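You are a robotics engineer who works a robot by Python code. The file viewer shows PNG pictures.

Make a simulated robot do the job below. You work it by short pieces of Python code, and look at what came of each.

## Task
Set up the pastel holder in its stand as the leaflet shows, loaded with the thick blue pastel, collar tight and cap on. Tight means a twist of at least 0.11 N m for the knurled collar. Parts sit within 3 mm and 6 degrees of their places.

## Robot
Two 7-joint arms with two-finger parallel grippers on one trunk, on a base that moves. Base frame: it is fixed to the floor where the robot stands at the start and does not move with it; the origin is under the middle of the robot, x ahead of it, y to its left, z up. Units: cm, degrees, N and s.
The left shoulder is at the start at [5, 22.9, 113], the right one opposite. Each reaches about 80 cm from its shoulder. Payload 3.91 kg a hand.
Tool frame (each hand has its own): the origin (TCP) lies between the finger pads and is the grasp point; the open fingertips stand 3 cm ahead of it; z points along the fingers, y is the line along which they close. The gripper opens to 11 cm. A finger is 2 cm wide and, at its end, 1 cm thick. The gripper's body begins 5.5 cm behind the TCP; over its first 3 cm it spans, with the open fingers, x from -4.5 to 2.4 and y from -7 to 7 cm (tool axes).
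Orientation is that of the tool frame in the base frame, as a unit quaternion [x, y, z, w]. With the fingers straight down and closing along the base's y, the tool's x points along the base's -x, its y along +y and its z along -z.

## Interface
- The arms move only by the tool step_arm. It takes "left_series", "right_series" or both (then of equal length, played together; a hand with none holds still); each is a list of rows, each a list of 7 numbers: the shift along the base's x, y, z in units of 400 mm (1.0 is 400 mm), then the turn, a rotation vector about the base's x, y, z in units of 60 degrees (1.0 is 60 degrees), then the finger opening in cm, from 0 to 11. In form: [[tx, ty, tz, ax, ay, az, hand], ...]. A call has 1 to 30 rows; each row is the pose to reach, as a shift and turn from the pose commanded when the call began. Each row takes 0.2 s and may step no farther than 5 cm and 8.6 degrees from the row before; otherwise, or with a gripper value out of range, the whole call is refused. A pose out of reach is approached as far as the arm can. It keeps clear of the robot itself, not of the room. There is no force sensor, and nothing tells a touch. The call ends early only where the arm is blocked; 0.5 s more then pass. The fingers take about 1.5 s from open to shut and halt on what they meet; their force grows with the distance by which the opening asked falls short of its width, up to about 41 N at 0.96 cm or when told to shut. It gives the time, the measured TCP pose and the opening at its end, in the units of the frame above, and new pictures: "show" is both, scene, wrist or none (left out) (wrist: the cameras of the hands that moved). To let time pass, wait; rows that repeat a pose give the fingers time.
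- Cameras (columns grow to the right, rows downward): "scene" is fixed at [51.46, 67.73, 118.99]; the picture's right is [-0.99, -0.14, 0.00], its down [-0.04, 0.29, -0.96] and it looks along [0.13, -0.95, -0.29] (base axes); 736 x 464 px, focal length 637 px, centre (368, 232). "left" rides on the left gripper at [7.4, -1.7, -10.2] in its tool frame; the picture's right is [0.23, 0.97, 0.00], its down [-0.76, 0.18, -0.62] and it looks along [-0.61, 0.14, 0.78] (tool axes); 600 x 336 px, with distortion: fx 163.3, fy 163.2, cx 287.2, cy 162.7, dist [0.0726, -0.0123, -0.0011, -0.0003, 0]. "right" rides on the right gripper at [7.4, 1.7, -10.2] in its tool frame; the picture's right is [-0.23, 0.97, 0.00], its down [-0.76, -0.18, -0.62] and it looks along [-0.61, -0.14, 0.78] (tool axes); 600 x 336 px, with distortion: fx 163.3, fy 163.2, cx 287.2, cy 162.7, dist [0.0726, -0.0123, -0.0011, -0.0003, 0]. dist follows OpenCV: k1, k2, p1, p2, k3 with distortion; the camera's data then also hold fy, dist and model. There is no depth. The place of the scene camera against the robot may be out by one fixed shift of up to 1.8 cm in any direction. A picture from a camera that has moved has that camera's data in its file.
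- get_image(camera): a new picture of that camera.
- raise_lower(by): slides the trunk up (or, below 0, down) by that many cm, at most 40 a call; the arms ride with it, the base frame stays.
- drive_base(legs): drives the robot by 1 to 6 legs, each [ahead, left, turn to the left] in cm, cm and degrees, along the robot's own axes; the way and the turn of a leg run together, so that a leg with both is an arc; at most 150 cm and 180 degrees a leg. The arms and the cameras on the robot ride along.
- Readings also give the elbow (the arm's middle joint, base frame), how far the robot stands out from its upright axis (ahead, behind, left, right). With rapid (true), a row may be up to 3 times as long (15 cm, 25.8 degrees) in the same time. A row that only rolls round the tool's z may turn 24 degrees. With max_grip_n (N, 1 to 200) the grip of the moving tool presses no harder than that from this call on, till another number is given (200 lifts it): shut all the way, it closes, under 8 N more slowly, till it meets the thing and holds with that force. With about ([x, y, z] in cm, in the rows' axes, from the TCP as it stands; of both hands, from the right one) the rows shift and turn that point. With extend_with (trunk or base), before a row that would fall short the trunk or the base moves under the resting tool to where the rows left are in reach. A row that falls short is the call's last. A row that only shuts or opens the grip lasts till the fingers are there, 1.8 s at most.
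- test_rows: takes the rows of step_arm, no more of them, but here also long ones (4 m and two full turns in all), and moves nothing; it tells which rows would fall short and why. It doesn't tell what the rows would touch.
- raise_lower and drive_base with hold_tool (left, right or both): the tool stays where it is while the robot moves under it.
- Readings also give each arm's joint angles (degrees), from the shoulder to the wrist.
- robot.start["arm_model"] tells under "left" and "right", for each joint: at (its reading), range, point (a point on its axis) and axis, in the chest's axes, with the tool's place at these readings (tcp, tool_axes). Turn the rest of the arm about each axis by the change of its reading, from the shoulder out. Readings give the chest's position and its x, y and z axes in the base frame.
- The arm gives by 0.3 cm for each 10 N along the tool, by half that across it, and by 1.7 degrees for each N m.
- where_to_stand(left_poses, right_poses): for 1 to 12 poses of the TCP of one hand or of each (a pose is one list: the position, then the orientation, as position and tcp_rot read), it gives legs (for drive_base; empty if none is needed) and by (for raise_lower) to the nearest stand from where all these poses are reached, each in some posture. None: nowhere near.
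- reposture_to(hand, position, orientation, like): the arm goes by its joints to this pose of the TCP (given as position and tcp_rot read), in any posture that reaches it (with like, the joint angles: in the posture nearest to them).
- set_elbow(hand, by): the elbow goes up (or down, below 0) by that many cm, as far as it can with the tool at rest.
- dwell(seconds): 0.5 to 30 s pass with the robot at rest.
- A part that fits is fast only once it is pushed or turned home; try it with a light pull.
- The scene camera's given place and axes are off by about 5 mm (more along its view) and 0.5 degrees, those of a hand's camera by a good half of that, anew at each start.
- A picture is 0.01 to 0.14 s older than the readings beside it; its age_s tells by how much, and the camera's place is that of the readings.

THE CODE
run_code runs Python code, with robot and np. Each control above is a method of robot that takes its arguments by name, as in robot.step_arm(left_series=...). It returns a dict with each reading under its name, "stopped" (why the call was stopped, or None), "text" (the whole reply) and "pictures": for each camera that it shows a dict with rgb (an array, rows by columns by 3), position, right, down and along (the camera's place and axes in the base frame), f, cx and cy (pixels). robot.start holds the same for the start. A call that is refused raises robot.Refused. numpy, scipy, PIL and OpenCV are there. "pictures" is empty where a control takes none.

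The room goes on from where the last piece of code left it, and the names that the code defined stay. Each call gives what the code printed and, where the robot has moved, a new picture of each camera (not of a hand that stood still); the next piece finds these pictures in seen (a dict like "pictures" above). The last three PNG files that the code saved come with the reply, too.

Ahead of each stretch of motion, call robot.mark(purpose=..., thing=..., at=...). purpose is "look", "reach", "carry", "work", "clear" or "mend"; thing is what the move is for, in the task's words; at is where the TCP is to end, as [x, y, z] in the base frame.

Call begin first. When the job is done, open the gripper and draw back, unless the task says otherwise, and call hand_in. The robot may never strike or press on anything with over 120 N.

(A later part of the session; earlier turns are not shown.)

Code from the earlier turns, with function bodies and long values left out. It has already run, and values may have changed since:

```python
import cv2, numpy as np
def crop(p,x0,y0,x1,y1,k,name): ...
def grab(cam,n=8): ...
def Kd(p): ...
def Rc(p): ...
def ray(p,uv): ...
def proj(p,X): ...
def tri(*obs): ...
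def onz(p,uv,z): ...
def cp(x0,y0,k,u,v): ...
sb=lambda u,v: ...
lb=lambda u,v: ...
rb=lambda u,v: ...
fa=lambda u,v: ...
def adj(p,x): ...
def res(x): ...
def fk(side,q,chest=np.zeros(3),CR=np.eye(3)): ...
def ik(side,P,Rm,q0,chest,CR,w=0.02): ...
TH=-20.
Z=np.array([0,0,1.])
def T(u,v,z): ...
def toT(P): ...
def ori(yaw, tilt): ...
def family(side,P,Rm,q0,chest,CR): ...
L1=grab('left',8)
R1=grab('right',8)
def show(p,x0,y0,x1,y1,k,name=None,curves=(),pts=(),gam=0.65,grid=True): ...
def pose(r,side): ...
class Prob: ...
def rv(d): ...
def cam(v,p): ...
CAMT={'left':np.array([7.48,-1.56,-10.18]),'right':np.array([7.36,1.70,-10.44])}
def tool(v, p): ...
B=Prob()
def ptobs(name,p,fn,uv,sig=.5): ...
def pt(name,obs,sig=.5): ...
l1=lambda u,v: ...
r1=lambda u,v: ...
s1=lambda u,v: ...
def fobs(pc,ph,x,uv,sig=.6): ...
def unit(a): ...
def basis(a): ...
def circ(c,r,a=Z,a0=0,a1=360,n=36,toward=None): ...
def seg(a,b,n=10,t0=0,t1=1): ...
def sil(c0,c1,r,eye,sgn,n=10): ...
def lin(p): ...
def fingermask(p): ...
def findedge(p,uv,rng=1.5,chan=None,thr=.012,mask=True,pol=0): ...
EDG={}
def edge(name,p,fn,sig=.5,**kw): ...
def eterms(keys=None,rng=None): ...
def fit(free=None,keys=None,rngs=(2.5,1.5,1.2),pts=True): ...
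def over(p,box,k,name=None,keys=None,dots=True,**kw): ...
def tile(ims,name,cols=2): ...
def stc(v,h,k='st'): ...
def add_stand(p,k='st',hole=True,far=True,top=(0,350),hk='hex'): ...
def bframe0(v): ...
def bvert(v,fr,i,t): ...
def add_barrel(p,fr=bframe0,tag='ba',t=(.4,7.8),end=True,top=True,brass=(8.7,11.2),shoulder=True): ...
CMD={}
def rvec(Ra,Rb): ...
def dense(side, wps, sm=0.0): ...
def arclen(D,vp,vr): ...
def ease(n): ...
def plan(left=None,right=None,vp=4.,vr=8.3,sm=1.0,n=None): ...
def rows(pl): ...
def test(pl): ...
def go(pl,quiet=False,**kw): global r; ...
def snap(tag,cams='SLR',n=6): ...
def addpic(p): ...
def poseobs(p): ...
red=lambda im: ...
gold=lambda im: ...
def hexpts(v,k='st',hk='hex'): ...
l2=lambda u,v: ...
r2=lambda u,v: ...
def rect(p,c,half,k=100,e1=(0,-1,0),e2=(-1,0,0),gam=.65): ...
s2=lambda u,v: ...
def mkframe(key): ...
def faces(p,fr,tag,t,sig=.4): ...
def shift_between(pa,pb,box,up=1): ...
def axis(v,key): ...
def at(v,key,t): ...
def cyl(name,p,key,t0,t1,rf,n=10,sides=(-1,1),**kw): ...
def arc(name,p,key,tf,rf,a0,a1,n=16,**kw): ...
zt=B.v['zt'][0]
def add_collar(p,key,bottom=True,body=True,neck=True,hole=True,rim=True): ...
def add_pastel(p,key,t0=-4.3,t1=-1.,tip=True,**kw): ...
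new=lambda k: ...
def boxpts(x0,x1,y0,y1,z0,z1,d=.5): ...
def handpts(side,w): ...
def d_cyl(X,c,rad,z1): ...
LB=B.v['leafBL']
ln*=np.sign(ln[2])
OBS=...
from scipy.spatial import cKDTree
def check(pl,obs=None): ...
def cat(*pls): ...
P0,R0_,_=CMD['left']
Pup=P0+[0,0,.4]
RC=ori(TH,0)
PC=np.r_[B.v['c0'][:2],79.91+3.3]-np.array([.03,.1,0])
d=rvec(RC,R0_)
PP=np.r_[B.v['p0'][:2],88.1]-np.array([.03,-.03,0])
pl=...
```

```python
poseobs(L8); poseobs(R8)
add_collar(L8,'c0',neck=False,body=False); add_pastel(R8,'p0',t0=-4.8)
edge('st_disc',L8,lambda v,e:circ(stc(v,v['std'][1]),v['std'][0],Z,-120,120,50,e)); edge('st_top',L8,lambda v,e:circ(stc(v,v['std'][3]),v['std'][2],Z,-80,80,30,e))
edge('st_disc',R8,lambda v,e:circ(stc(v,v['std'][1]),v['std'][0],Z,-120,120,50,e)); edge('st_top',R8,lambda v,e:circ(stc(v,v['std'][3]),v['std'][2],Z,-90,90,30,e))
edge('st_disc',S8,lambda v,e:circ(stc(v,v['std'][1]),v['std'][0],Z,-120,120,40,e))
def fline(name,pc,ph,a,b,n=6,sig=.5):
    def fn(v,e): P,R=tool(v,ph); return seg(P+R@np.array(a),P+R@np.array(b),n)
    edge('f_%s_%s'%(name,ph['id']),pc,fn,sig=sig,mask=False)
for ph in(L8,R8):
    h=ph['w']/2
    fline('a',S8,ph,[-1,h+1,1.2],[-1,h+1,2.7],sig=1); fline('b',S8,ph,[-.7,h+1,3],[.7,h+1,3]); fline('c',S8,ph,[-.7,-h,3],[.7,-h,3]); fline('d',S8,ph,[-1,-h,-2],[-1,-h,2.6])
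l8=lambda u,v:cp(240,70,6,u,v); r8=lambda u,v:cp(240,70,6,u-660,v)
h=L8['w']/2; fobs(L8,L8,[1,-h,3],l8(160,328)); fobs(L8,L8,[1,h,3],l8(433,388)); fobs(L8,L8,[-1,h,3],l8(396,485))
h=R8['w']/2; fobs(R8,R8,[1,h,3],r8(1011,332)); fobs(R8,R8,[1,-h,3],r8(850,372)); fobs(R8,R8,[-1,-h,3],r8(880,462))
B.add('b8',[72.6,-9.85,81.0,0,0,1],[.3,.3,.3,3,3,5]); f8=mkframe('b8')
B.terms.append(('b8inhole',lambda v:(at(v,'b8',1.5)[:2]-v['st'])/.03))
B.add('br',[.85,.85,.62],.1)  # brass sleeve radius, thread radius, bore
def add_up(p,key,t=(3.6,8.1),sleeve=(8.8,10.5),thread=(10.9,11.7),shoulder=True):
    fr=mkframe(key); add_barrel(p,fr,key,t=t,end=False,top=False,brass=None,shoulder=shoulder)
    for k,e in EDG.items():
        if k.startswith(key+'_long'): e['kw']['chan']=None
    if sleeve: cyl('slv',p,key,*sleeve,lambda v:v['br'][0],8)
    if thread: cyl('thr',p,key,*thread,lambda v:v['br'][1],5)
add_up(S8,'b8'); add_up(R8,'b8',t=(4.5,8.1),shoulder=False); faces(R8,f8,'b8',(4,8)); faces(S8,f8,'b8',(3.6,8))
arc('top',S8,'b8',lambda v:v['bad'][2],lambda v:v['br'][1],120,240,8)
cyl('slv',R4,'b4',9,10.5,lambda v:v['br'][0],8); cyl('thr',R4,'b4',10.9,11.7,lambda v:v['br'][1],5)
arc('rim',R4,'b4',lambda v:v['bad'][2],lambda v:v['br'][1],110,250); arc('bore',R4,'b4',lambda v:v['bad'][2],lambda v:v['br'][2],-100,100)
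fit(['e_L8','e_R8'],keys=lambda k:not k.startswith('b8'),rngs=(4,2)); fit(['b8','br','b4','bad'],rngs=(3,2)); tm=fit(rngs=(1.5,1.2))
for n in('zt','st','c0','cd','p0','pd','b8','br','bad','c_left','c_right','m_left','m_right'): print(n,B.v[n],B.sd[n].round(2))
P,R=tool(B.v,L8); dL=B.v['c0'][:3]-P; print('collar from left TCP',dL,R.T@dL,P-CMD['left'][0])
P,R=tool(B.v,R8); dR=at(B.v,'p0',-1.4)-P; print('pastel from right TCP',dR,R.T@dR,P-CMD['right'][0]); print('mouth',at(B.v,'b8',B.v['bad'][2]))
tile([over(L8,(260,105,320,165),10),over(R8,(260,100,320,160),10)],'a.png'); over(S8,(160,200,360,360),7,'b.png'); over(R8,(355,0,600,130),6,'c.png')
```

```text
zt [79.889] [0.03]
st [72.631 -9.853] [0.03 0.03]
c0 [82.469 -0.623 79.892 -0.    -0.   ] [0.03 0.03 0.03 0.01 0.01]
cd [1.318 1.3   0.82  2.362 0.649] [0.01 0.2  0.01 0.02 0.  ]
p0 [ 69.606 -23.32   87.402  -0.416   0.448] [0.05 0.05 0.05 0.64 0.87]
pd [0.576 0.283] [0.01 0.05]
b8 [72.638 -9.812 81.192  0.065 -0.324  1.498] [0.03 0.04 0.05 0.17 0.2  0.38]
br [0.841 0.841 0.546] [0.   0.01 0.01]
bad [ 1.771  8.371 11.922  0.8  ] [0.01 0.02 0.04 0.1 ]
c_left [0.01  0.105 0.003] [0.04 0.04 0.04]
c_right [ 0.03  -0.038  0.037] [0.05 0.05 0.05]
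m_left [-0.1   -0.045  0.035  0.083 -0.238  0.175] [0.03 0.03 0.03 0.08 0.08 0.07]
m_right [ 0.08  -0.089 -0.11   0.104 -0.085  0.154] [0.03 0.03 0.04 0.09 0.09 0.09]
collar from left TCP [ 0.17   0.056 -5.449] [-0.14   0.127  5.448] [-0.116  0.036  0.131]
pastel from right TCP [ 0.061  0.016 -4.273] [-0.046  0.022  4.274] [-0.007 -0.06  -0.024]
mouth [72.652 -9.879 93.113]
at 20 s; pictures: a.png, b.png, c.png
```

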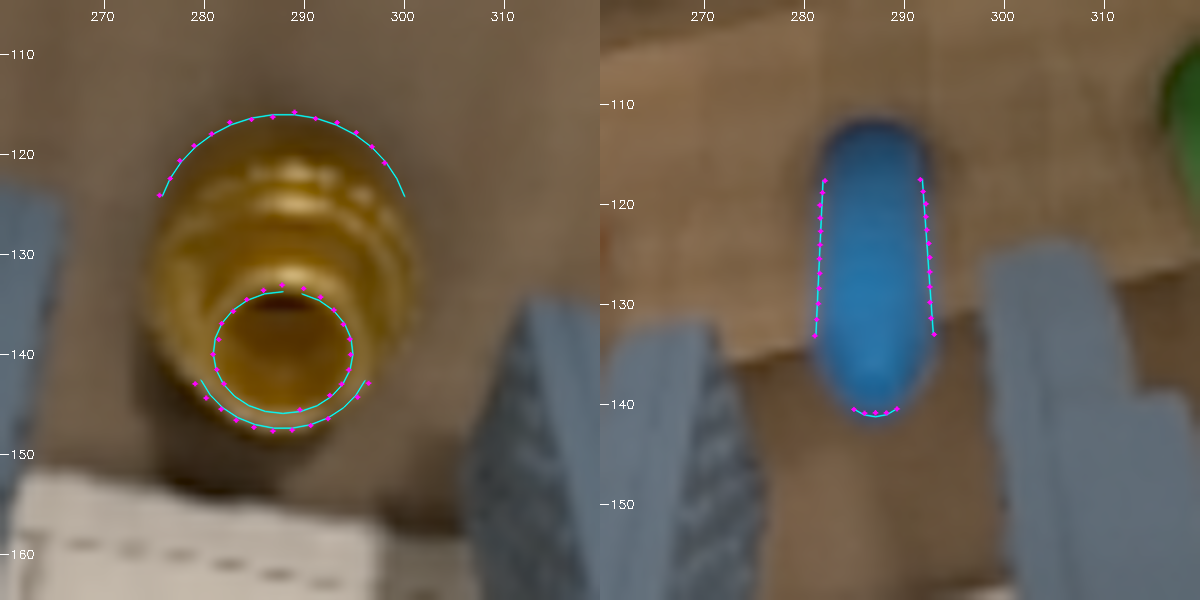

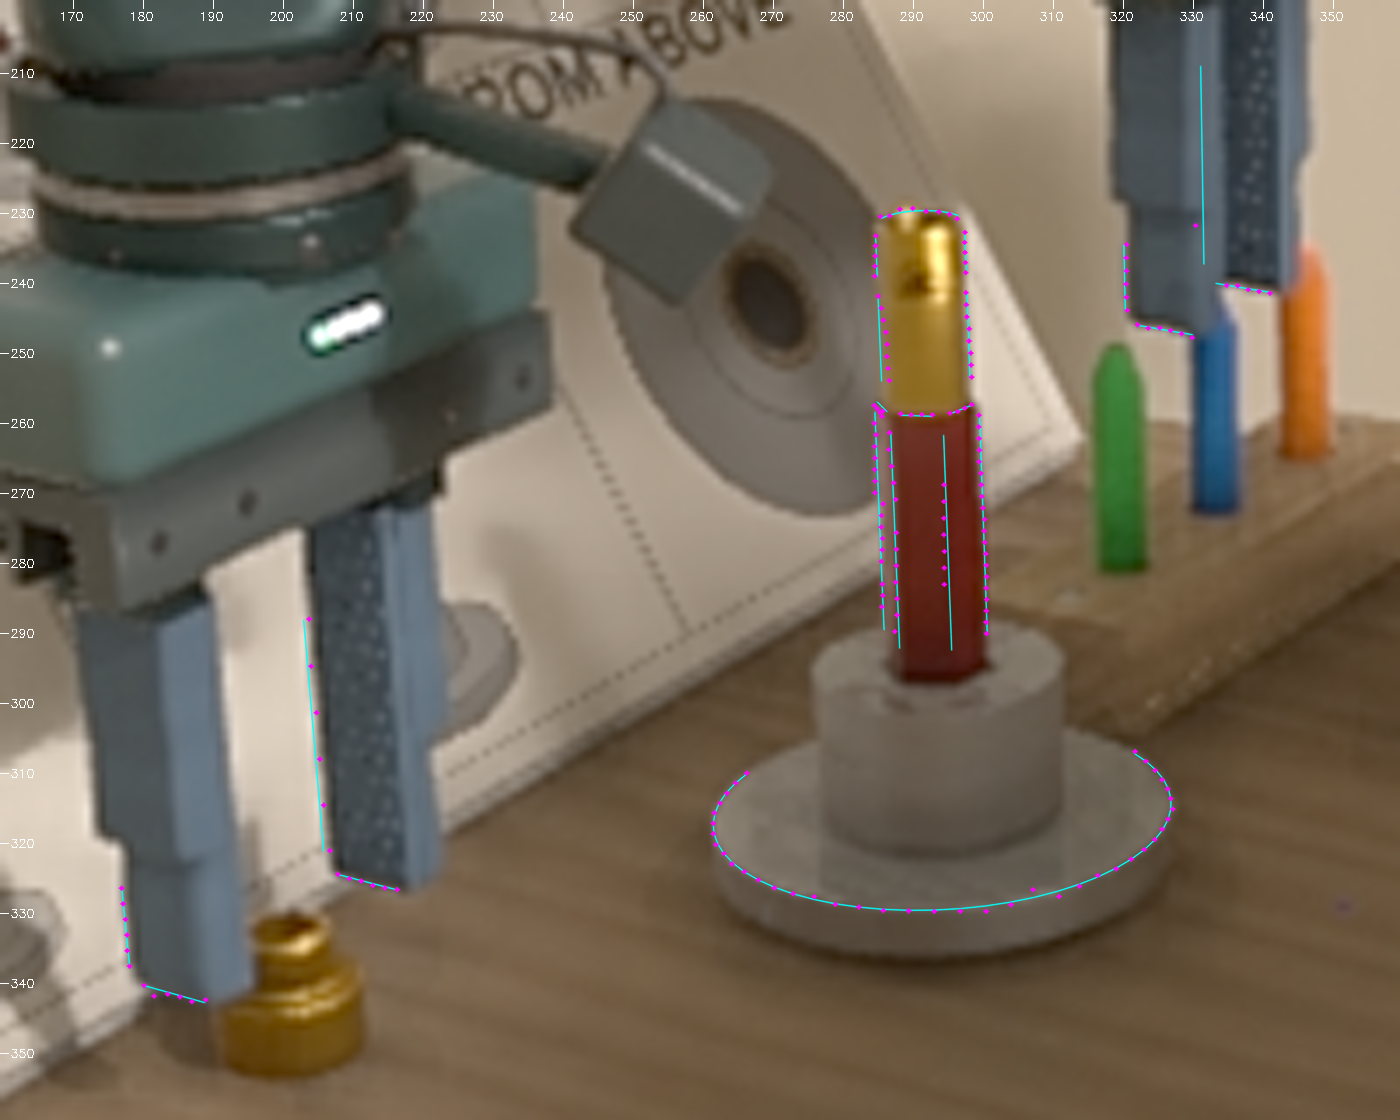

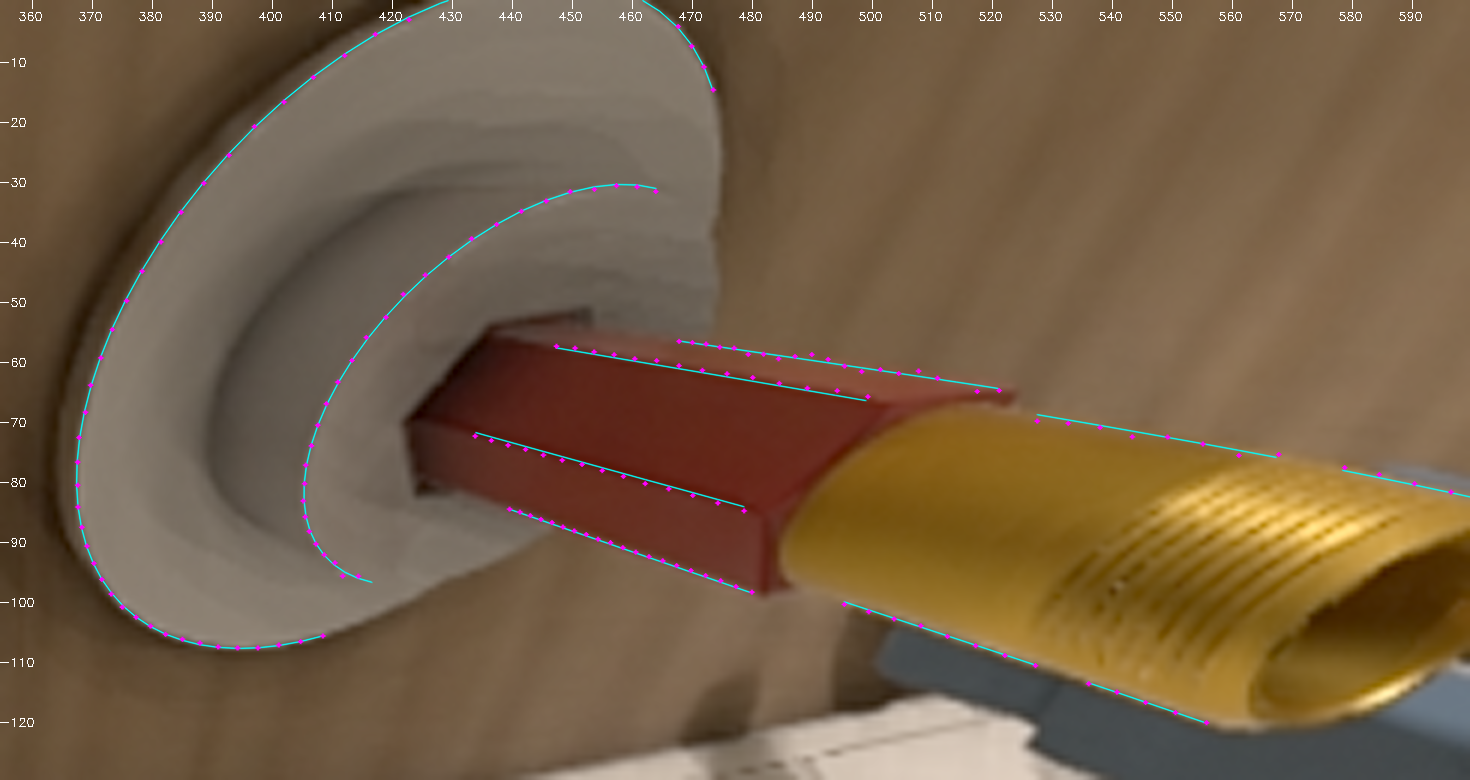

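```python
PL=CMD['left'][0]+np.array([.15,.06,-2.2]); PR=CMD['right'][0]+np.array([.05,.02,-2.0])
pl=plan(left=[(PL,None,3.2)],right=[(PR,None,1.7)],vp=1.2)
pl['left'].append((PL,CMD['left'][1],0.)); pl['right'].append((PR,CMD['right'][1],0.))
robot.mark(purpose='reach',thing='blue pastel (right hand), knurled collar (left hand)',at=[float(x) for x in PR])
go(pl,max_grip_n=9); snap(9)
tile([show(L9,245,90,335,195,7),show(R9,245,90,335,195,7)],'a.png'); show(S9,160,200,390,365,6,'b.png')
```

```text
left rows 5 at [82.64 -0.37 83.08] err [0.075 0.286 0.07 ] [-0.09  0.13 -0.15] w 2.63 q [92.8, 13.4, -120.9, 60.3, -71.2, 65.5, -138.6] chest z 113.47 t 21.6
right rows 5 at [ 69.69 -23.27  88.27] err [ 0.079 -0.004 -0.03 ] [ 0.11 -0.02 -0.04] w 1.15 q [78.9, 30.3, -84.1, 81.7, -99.5, 88.7, -128.5] chest z 113.47 t 21.6
L9 tool from cam [82.716 -0.573 83.011] -cmd [0.151 0.083 0.001] [-0.2   0.18 -0.26]
R9 tool from cam [ 69.724 -23.391  88.364] -cmd [ 0.112 -0.125  0.064] [ 0.14 -0.13  0.08]
at 22 s; pictures: scene, right, left, a.png, b.png
```

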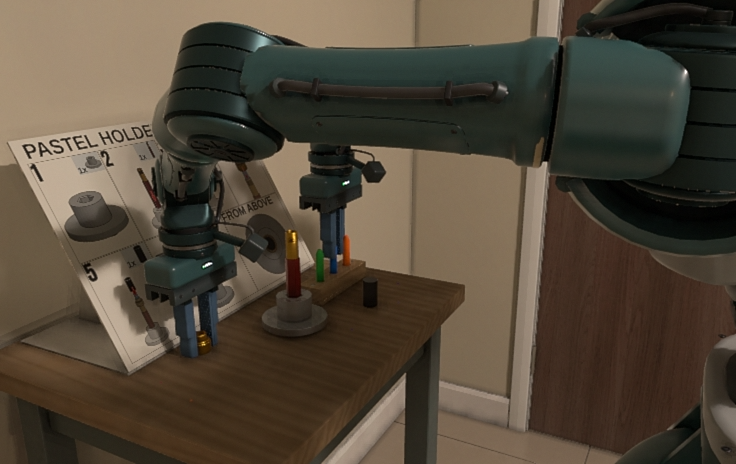

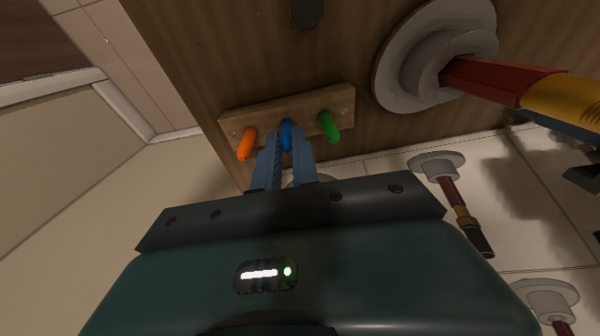

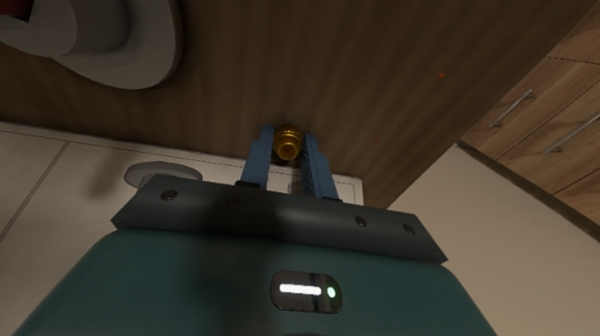

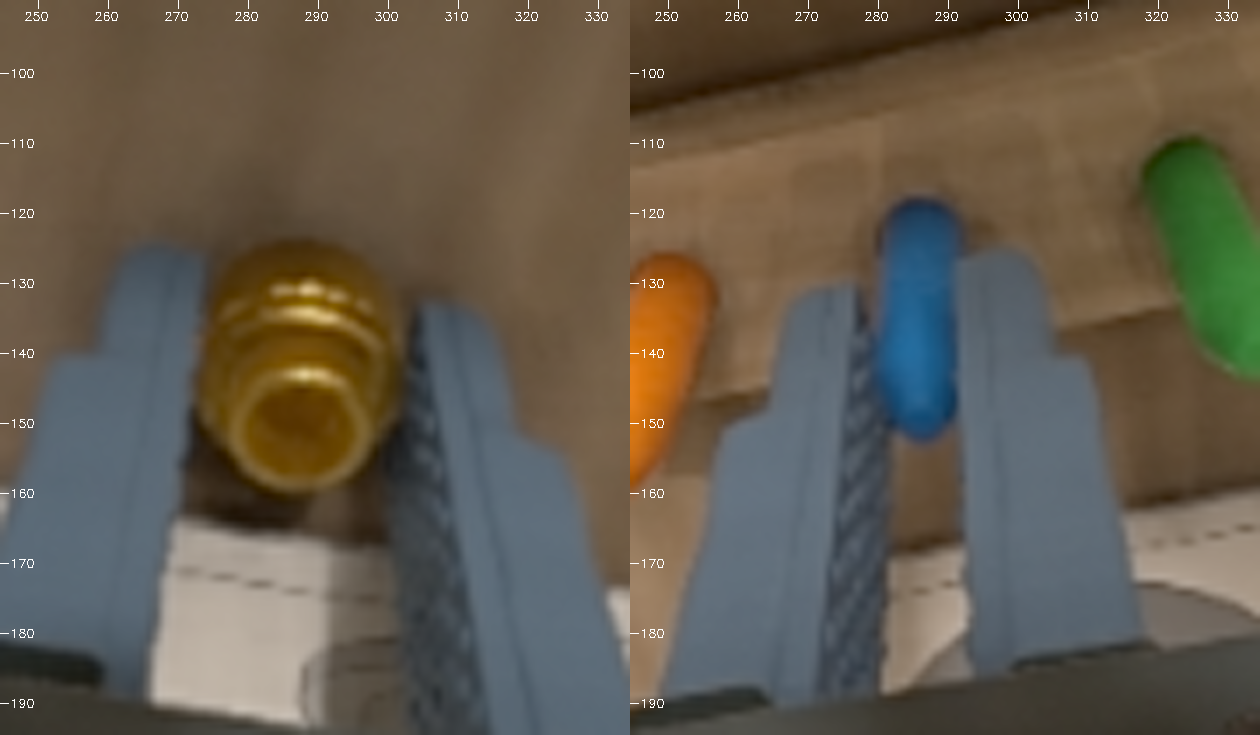

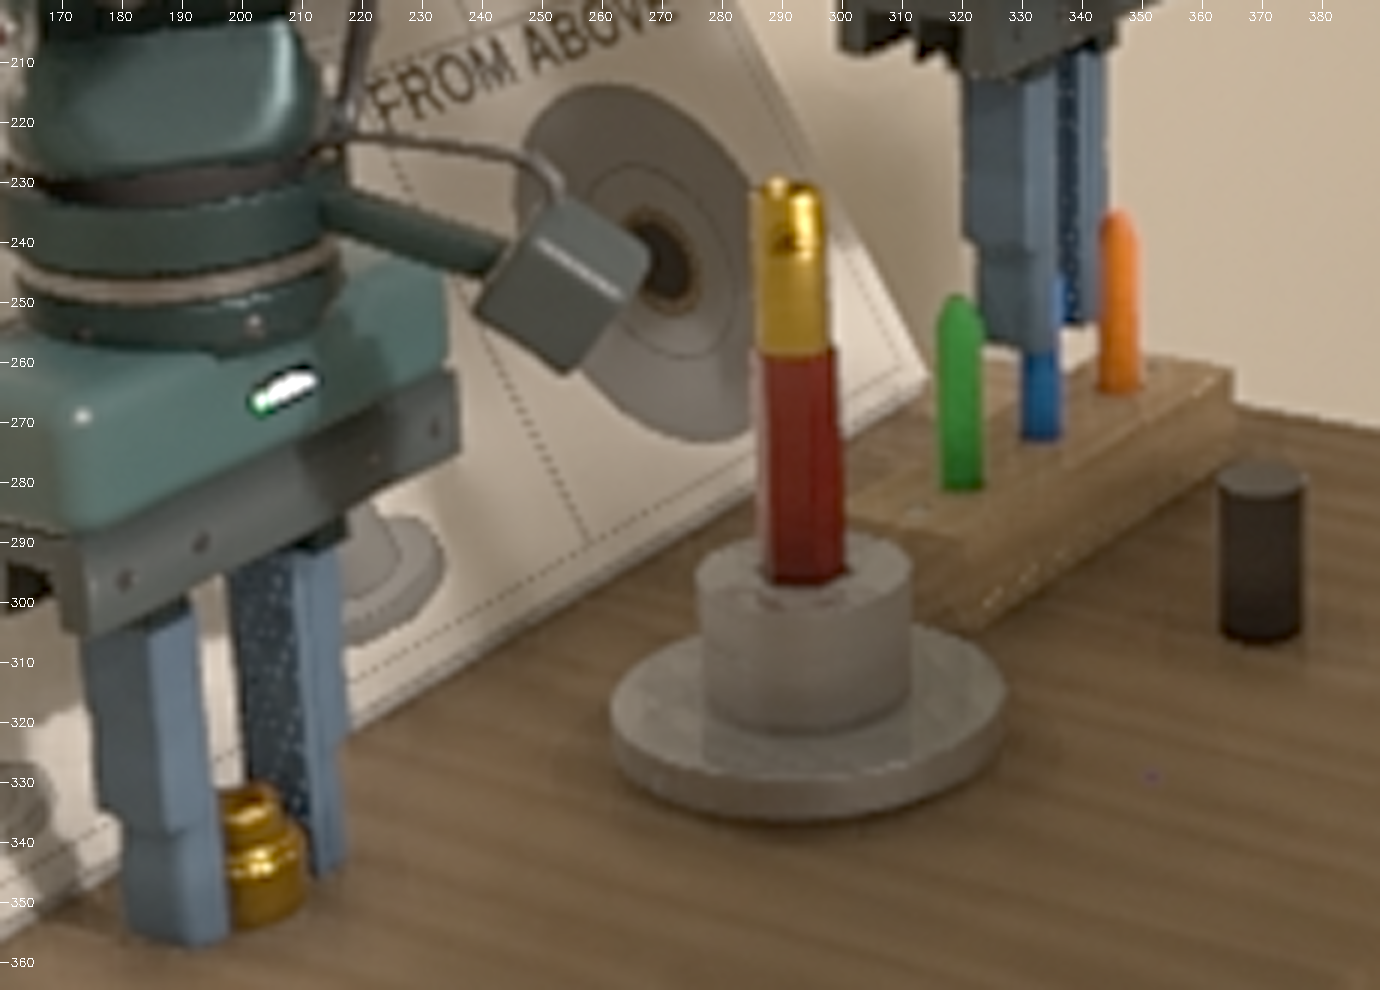

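```python
poseobs(L9); poseobs(R9)
B.add('c9',np.r_[B.v['c0'][:3],0,0],[.3,.3,.05,1,1]); add_collar(L9,'c9',neck=False,body=False)
edge('st_disc',L9,lambda v,e:circ(stc(v,v['std'][1]),v['std'][0],Z,-120,120,50,e)); edge('st_disc',R9,lambda v,e:circ(stc(v,v['std'][1]),v['std'][0],Z,-120,120,50,e))
ptobs('sp_or',L9,lambda v:v['sp_or'],(441.0,75.3),1.)
B.add('p9',B.v['p0'],[.2,.2,.05,1.5,1.5]); add_pastel(R9,'p9',t0=-4.8,t1=-2.2); add_pastel(S9,'p9',t0=-4.6,t1=-3,tip=False)
k9=lambda k:k.endswith('9')
fit(['e_L9','e_R9'],keys=lambda k:k9(k) and k.startswith('st'),rngs=(4,2)); fit(['e_L9','e_R9','c9','p9'],keys=k9,rngs=(2.5,1.5,1.2))
P,R=tool(B.v,L9); co=R.T@(B.v['c9'][:3]-P); print('collar in tool',co,R.T@axis(B.v,'c9')[1])
P,R=tool(B.v,R9); po=R.T@(B.v['p9'][:3]-P); pa=R.T@axis(B.v,'p9')[1]; print('pastel tip in tool',po,pa)
mouth=at(B.v,'b8',B.v['bad'][2])
PR0=CMD['right'][0].copy(); PL0=CMD['left'][0].copy()
PO=mouth+np.array([0,0,1.0])-RC@(po-7.4*pa)-np.array([0,-.03,0]); print(PO)
def retime(ps,n):
    x=np.r_[0,np.arange(1,len(ps)+1)]; return ps+[ps[-1]]*(n-len(ps))
pr=plan(right=[(PR0+[0,0,4.5],None,0),(np.r_[PR0[:2]*.8+PO[:2]*.2,101.5],None,0),(np.r_[PR0[:2]*.3+PO[:2]*.7,PO[2]+.9],None,0),(PO,None,0)],vp=2.2,sm=.9,n=17)
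pr['right']=[(PR0+[0,0,.5],RC,0.)]+pr['right']
plL=plan(left=[(PL0+[0,0,3],None,0),(T(5,15.5,93),ori(TH+45,0),0),(T(2.5,18,98),ori(TH+150,0),0),(T(1,18,101),ori(TH+265,0),0)],vp=3,vr=21,sm=.8,n=len(pr['right']))
print(len(pr['right']),len(plL['left'])); 
n=max(len(pr['right']),len(plL['left'])); pr=plan(right=[(PR0+[0,0,4.5],None,0),(np.r_[PR0[:2]*.8+PO[:2]*.2,101.5],None,0),(np.r_[PR0[:2]*.3+PO[:2]*.7,PO[2]+.9],None,0),(PO,None,0)],vp=2.2,sm=.9,n=n)
pl=dict(left=plL['left'],right=pr['right']); check(pl); test(pl)
tile([over(L9,(260,110,320,170),10),over(R9,(260,105,320,165),10)],'a.png')
```

```text
collar in tool [0.114 0.022 3.144] [ 0.017 -0.006 -1.   ]
pastel tip in tool [ 0.021 -0.076  0.932] [ 0.024  0.009 -1.   ]
[ 72.555  -9.661 102.443]
18 18
0  l [ 6.6 11.8 84. ] fing-table 1.1, fing-leaf 2.1 | r [  2.2 -13.9  88.9] fing-green 1.4, fing-orange 1.4 | hands 13.3
1  l [ 6.6 11.9 86.1] fing-leaf 3.2, fing-table 3.2 | r [  2.2 -13.9  90.1] fing-green 1.9, fing-orange 1.9 | hands 13.3
2  l [ 6.1 13.1 88.4] fing-leaf 4.4, fing-table 5.5 | r [  2.2 -13.8  91.6] fing-green 2.2, fing-orange 2.3 | hands 14.1
3  l [ 5.6 14.2 90.6] fing-leaf 5.8, body-leaf 7.0 | r [  2.2 -13.7  93.1] fing-green 3.2, fing-orange 3.4 | hands 13.5
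4  l [ 5.  15.4 92.8] fing-leaf 7.2, body-leaf 7.8 | r [  2.1 -13.3  94.6] fing-green 4.3, fing-orange 4.8 | hands 12.7
5  l [ 4.6 15.9 93.8] fing-leaf 8.0, body-leaf 8.2 | r [  2.  -12.8  96. ] fing-green 5.6, fing-orange 6.3 | hands 11.6
6  l [ 4.2 16.3 94.7] fing-leaf 8.9, body-leaf 9.0 | r [  2.  -12.4  97.5] fing-green 7.0, fing-orange 7.8 | hands 11.7
7  l [ 3.7 16.8 95.5] fing-leaf 9.8, body-leaf 9.9 | r [  1.9 -11.9  98.9] fing-green 8.4, fing-orange 9.3 | hands 12.1
8  l [ 3.3 17.2 96.4] fing-leaf 10.4, body-leaf 10.5 | r [  1.9 -11.4 100.3] fing-barrel 9.7, fing-green 9.9 | hands 13.3
9  l [ 2.9 17.6 97.3] cam-leaf 10.1, fing-leaf 11.2 | r [  1.7 -10.5 101.5] fing-barrel 9.5, fing-green 11.0 | hands 15.3
10  l [ 2.5 18.  98.1] cam-leaf 9.9, fing-leaf 12.1 | r [  1.5  -9.1 102. ] fing-barrel 8.7, fing-green 11.6 | hands 14.3
11  l [ 2.2 18.  98.5] cam-leaf 10.3, fing-leaf 12.9 | r [  1.3  -7.7 102.4] fing-barrel 8.1, fing-green 12.0 | hands 13.0
12  l [ 2. 18. 99.] cam-leaf 11.2, fing-leaf 13.4 | r [  1.1  -6.2 102.8] fing-barrel 7.6, fing-green 12.4 | hands 11.5
13  l [ 1.8 18.  99.5] cam-leaf 12.3, fing-leaf 13.5 | r [  0.9  -4.8 103.1] fing-barrel 7.4, fing-green 13.0 | hands 9.9
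14  l [  1.5  18.  100. ] fing-leaf 13.8, cam-leaf 14.3 | r [  0.7  -3.3 103.1] fing-barrel 7.1, fing-green 13.4 | hands 9.0
15  l [  1.3  18.  100.4] fing-leaf 14.2, body-leaf 14.3 | r [  0.5  -1.8 102.8] fing-barrel 6.8, fing-green 13.7 | hands 8.0
16  l [  1.1  18.  100.8] fing-leaf 14.6, body-leaf 14.7 | r [  0.4  -0.6 102.6] fing-barrel 6.6, fing-green 14.1 | hands 7.4
17  l [  1.  18. 101.] fing-leaf 14.9, body-leaf 15.0 | r [  0.3  -0.1 102.4] fing-barrel 6.4, fing-green 14.3 | hands 7.0
18 rows: every row is in reach
at 22 s; pictures: scene, a.png
```

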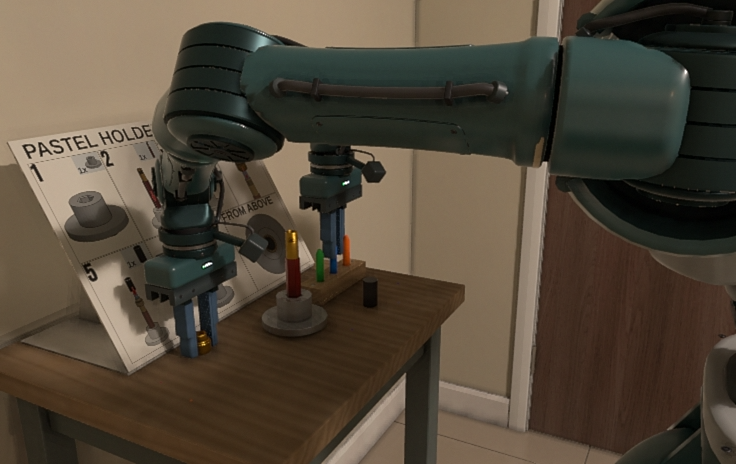

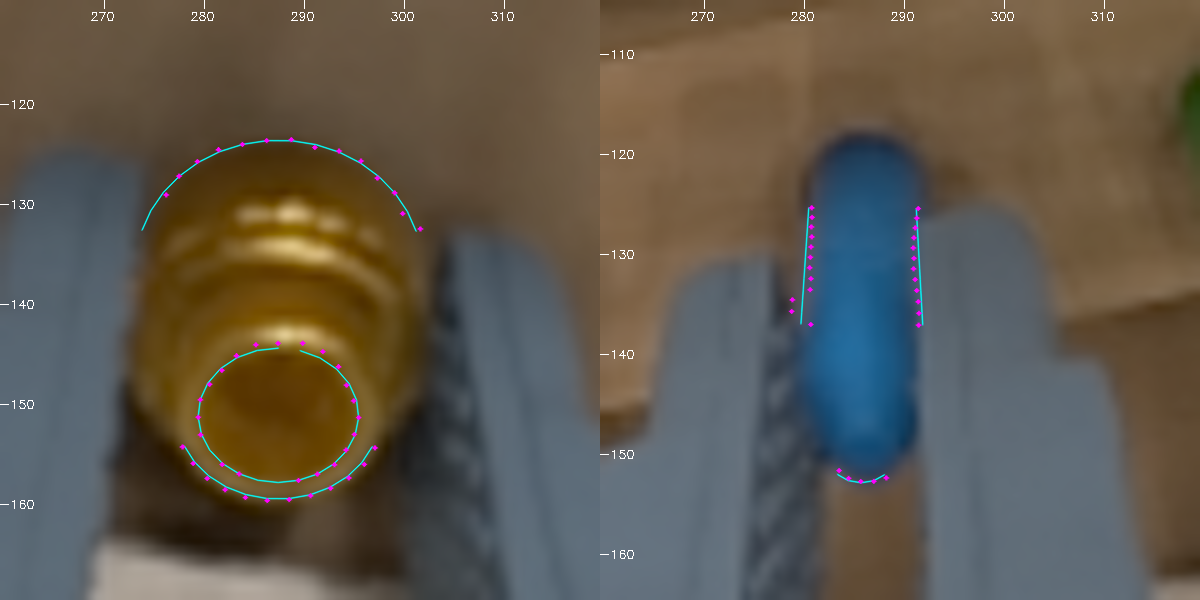

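```python
PO=mouth+np.array([-.02,.04,9.3])
pr=plan(right=[(PR0+[0,0,4.5],None,0),(np.r_[PR0[:2]*.8+PO[:2]*.2,101.5],None,0),(np.r_[PR0[:2]*.3+PO[:2]*.7,PO[2]+.9],None,0),(PO,None,0)],vp=2.2,sm=.9,n=18)
pl=dict(left=plL['left'],right=pr['right'])
robot.mark(purpose='carry',thing='blue pastel to the barrel (right hand), collar to wait beside it (left hand)',at=[float(x) for x in PO])
try:
    go(pl)
except robot.Refused as ex:
    print('refused',ex); go(pl,rapid=True)
snap(10)
tile([show(R10,245,75,335,195,7),show(S10,250,140,340,270,7)],'a.png'); show(L10,150,0,450,200,5,'b.png')
```

```text
refused row 3 steps farther than a row can; nothing moved
left rows 18 at [ 79.39   7.31 101.1 ] err [-0.006  0.238  0.1  ] [-0.25 -0.03 -0.16] w 2.62 q [121.1, 29.2, -125.5, 85.9, -60.7, 74.8, 128.7] chest z 113.57 t 25.7
right rows 18 at [ 72.63  -9.87 102.6 ] err [-0.002 -0.031  0.187] [ 0.11 -0.02 -0.04] w 1.09 q [94.7, 10.2, -82.1, 72.6, -88.1, 99.6, -116.6] chest z 113.57 t 25.7
L10 tool from cam [ 79.134   7.349 100.936] -cmd [-0.262  0.276 -0.064] [-0.27  0.05 -0.15]
R10 tool from cam [ 72.703  -9.807 102.426] -cmd [0.072 0.032 0.013] [ 0.14 -0.05 -0.15]
at 26 s; pictures: scene, right, left, a.png, b.png
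```

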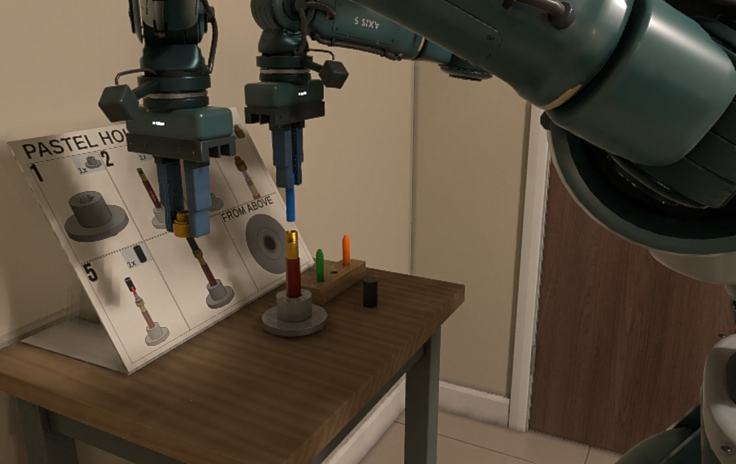

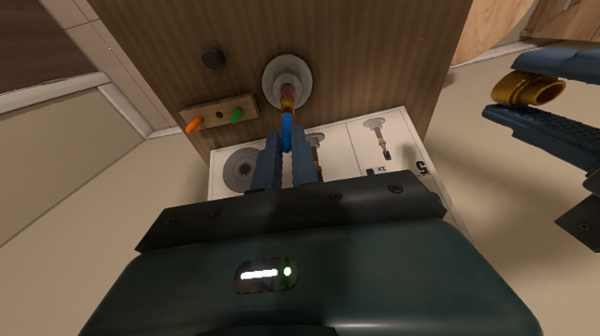

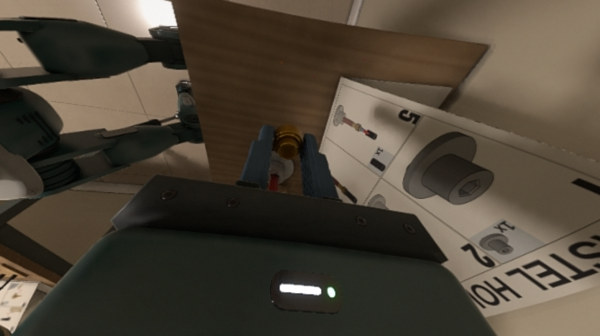

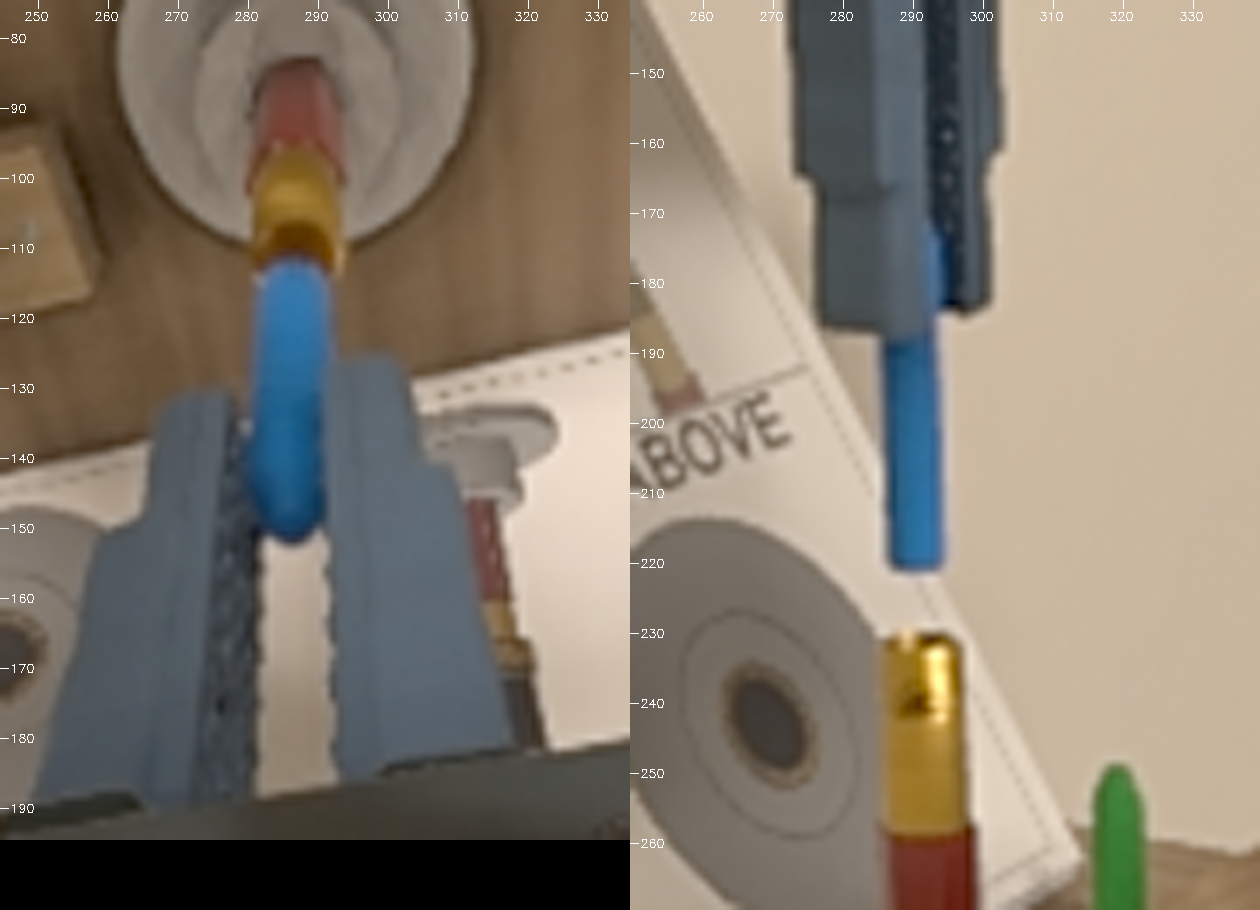

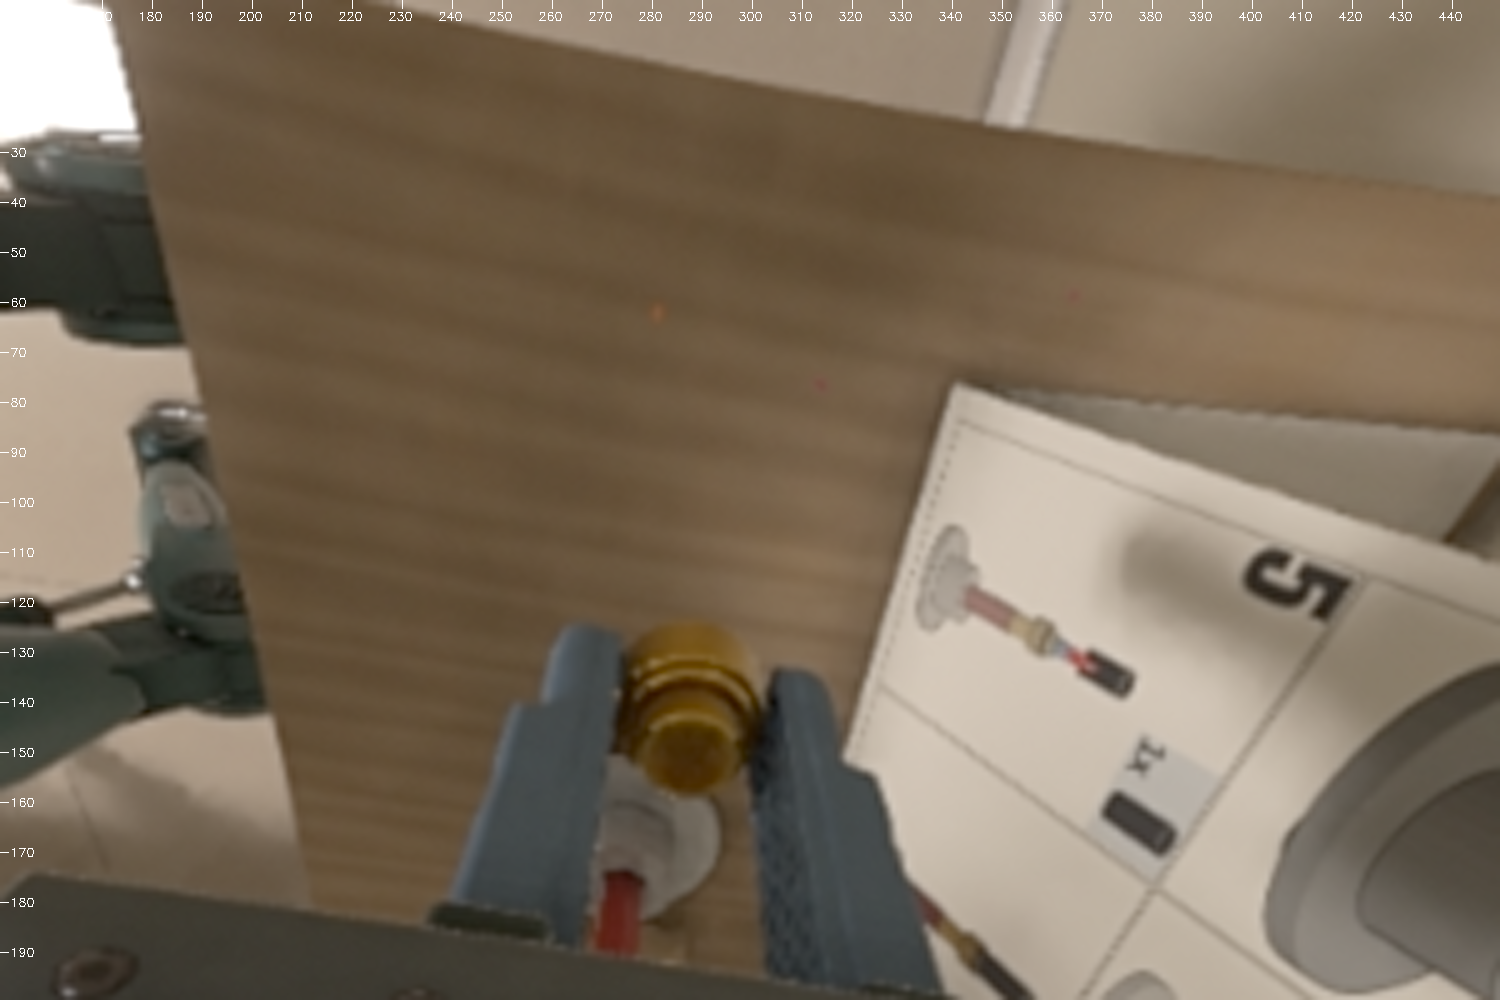

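```python
poseobs(R10); poseobs(L10)
B.add('p10',np.r_[CMD['right'][0]-[0,0,.9],0,0],[.3,.3,.2,2,2]); B.add('pl',7.0,.4)
cyl('sil',S10,'p10',-6.7,-2.6,lambda v:v['pd'][0],16,mask=False); arc('bot',S10,'p10',lambda v:-v['pl'][0],lambda v:v['pd'][0],-50,50,6,mask=False)
cyl('sil',R10,'p10',-6.8,-3.2,lambda v:v['pd'][0],12,mask=False); arc('bot',R10,'p10',lambda v:-v['pl'][0],lambda v:v['pd'][0],-70,70,8,mask=False); arc('tip',R10,'p10',lambda v:0,lambda v:v['pd'][1],135,225,5,mask=False)
add_up(S10,'b8'); arc('top',S10,'b8',lambda v:v['bad'][2],lambda v:v['br'][1],120,240,8)
add_up(R10,'b8',t=(3.8,8.1),shoulder=False,sleeve=(9.2,11.7),thread=None)
edge('st_disc',R10,lambda v,e:circ(stc(v,v['std'][1]),v['std'][0],Z,-150,150,50,e)); edge('st_disc',S10,lambda v,e:circ(stc(v,v['std'][1]),v['std'][0],Z,-120,120,40,e))
h=R10['w']/2; fline('a',S10,R10,[-1,h+1,1.2],[-1,h+1,2.7],sig=1); fline('b',S10,R10,[-.7,h+1,3],[.7,h+1,3]); fline('e',S10,R10,[1,-h-.8,1],[1,-h-.8,2.6],sig=1)
k10=lambda k:k.endswith('10')
fit(['e_R10'],keys=lambda k:k10(k) and k.startswith('st'),rngs=(3,2)); fit(['e_R10','p10','pl'],keys=k10,rngs=(3,2,1.5)); tm=fit(rngs=(1.3,1.2))
mouth=at(B.v,'b8',B.v['bad'][2]); pb=at(B.v,'p10',-B.v['pl'][0]); print('mouth',mouth,B.v['b8'],'pastel bottom',pb,B.v['p10'],B.sd['p10'],B.v['pl'],B.v['pd'],'offset',pb-mouth)
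P,R=tool(B.v,R10); print('in tool',R.T@(B.v['p10'][:3]-P),R.T@(pb-P),P-CMD['right'][0])
tile([over(R10,(262,75,312,160),12),over(S10,(265,160,315,265),10)],'a.png')
```

```text
mouth [72.64  -9.884 93.099] [72.648 -9.812 81.185 -0.037 -0.349  1.378] pastel bottom [72.67  -9.915 94.63 ] [ 72.639  -9.933 101.526  -0.251  -0.15 ] [0.057 0.083 0.122 0.558 0.736] [6.895] [0.571 0.274] offset [ 0.029 -0.031  1.532]
in tool [ 0.025 -0.03   0.905] [ 0.007 -0.013  7.801] [ 0.04  -0.076  0.018]
at 26 s; pictures: a.png
```

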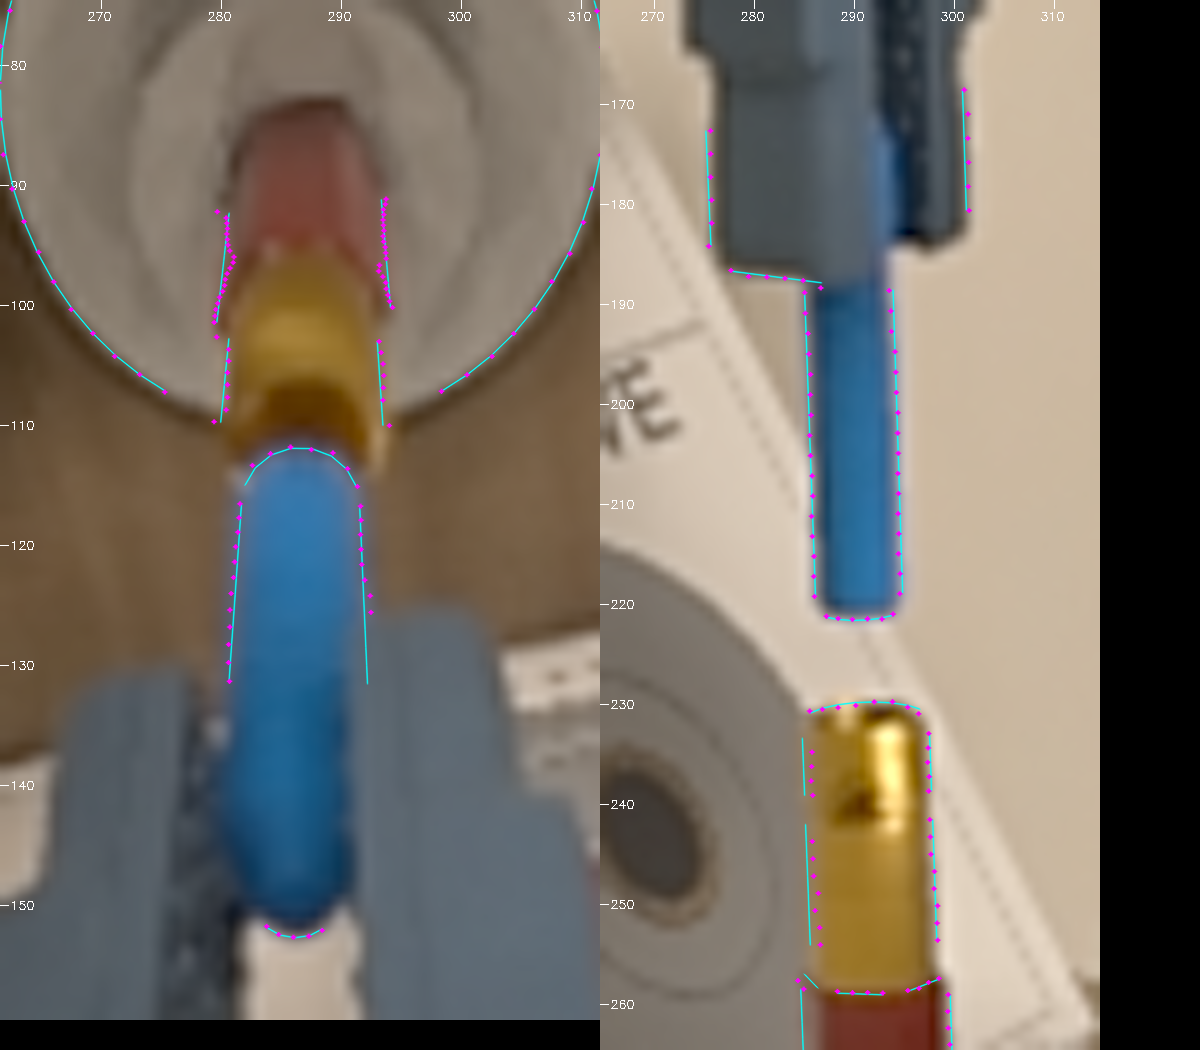

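```python
P0=CMD['right'][0]+np.array([-.06,.03,0]); seq=[(P0-np.array([0,0,dz]),CMD['right'][1],0.) for dz in(.5,1.0,1.35,1.65,2.0,2.6,3.3,4.0,4.53)]
robot.mark(purpose='carry',thing='blue pastel into the barrel',at=[float(x) for x in seq[-1][0]])
go(dict(right=seq)); snap(11,'SR')
print('pastel in fingers',shift_between(R10,R11,(279,135,293,156)))
tile([show(R11,245,75,335,195,7),show(S11,250,160,340,290,7)],'a.png')
```

```text
right rows 9 at [72.63 -9.79 97.89] err [0.058 0.019 0.007] [ 0.11 -0.02 -0.04] w 1.09 q [90.6, 10.9, -84.4, 74.3, -90.9, 95.5, -116.2] chest z 113.57 t 27.9
R11 tool from cam [72.686 -9.885 97.909] -cmd [ 0.114 -0.076  0.026] [ 0.09 -0.05  0.03]
pastel in fingers (array([0.092, 0.187], dtype=float32), 0.978)
at 28 s; pictures: scene, right, a.png
```

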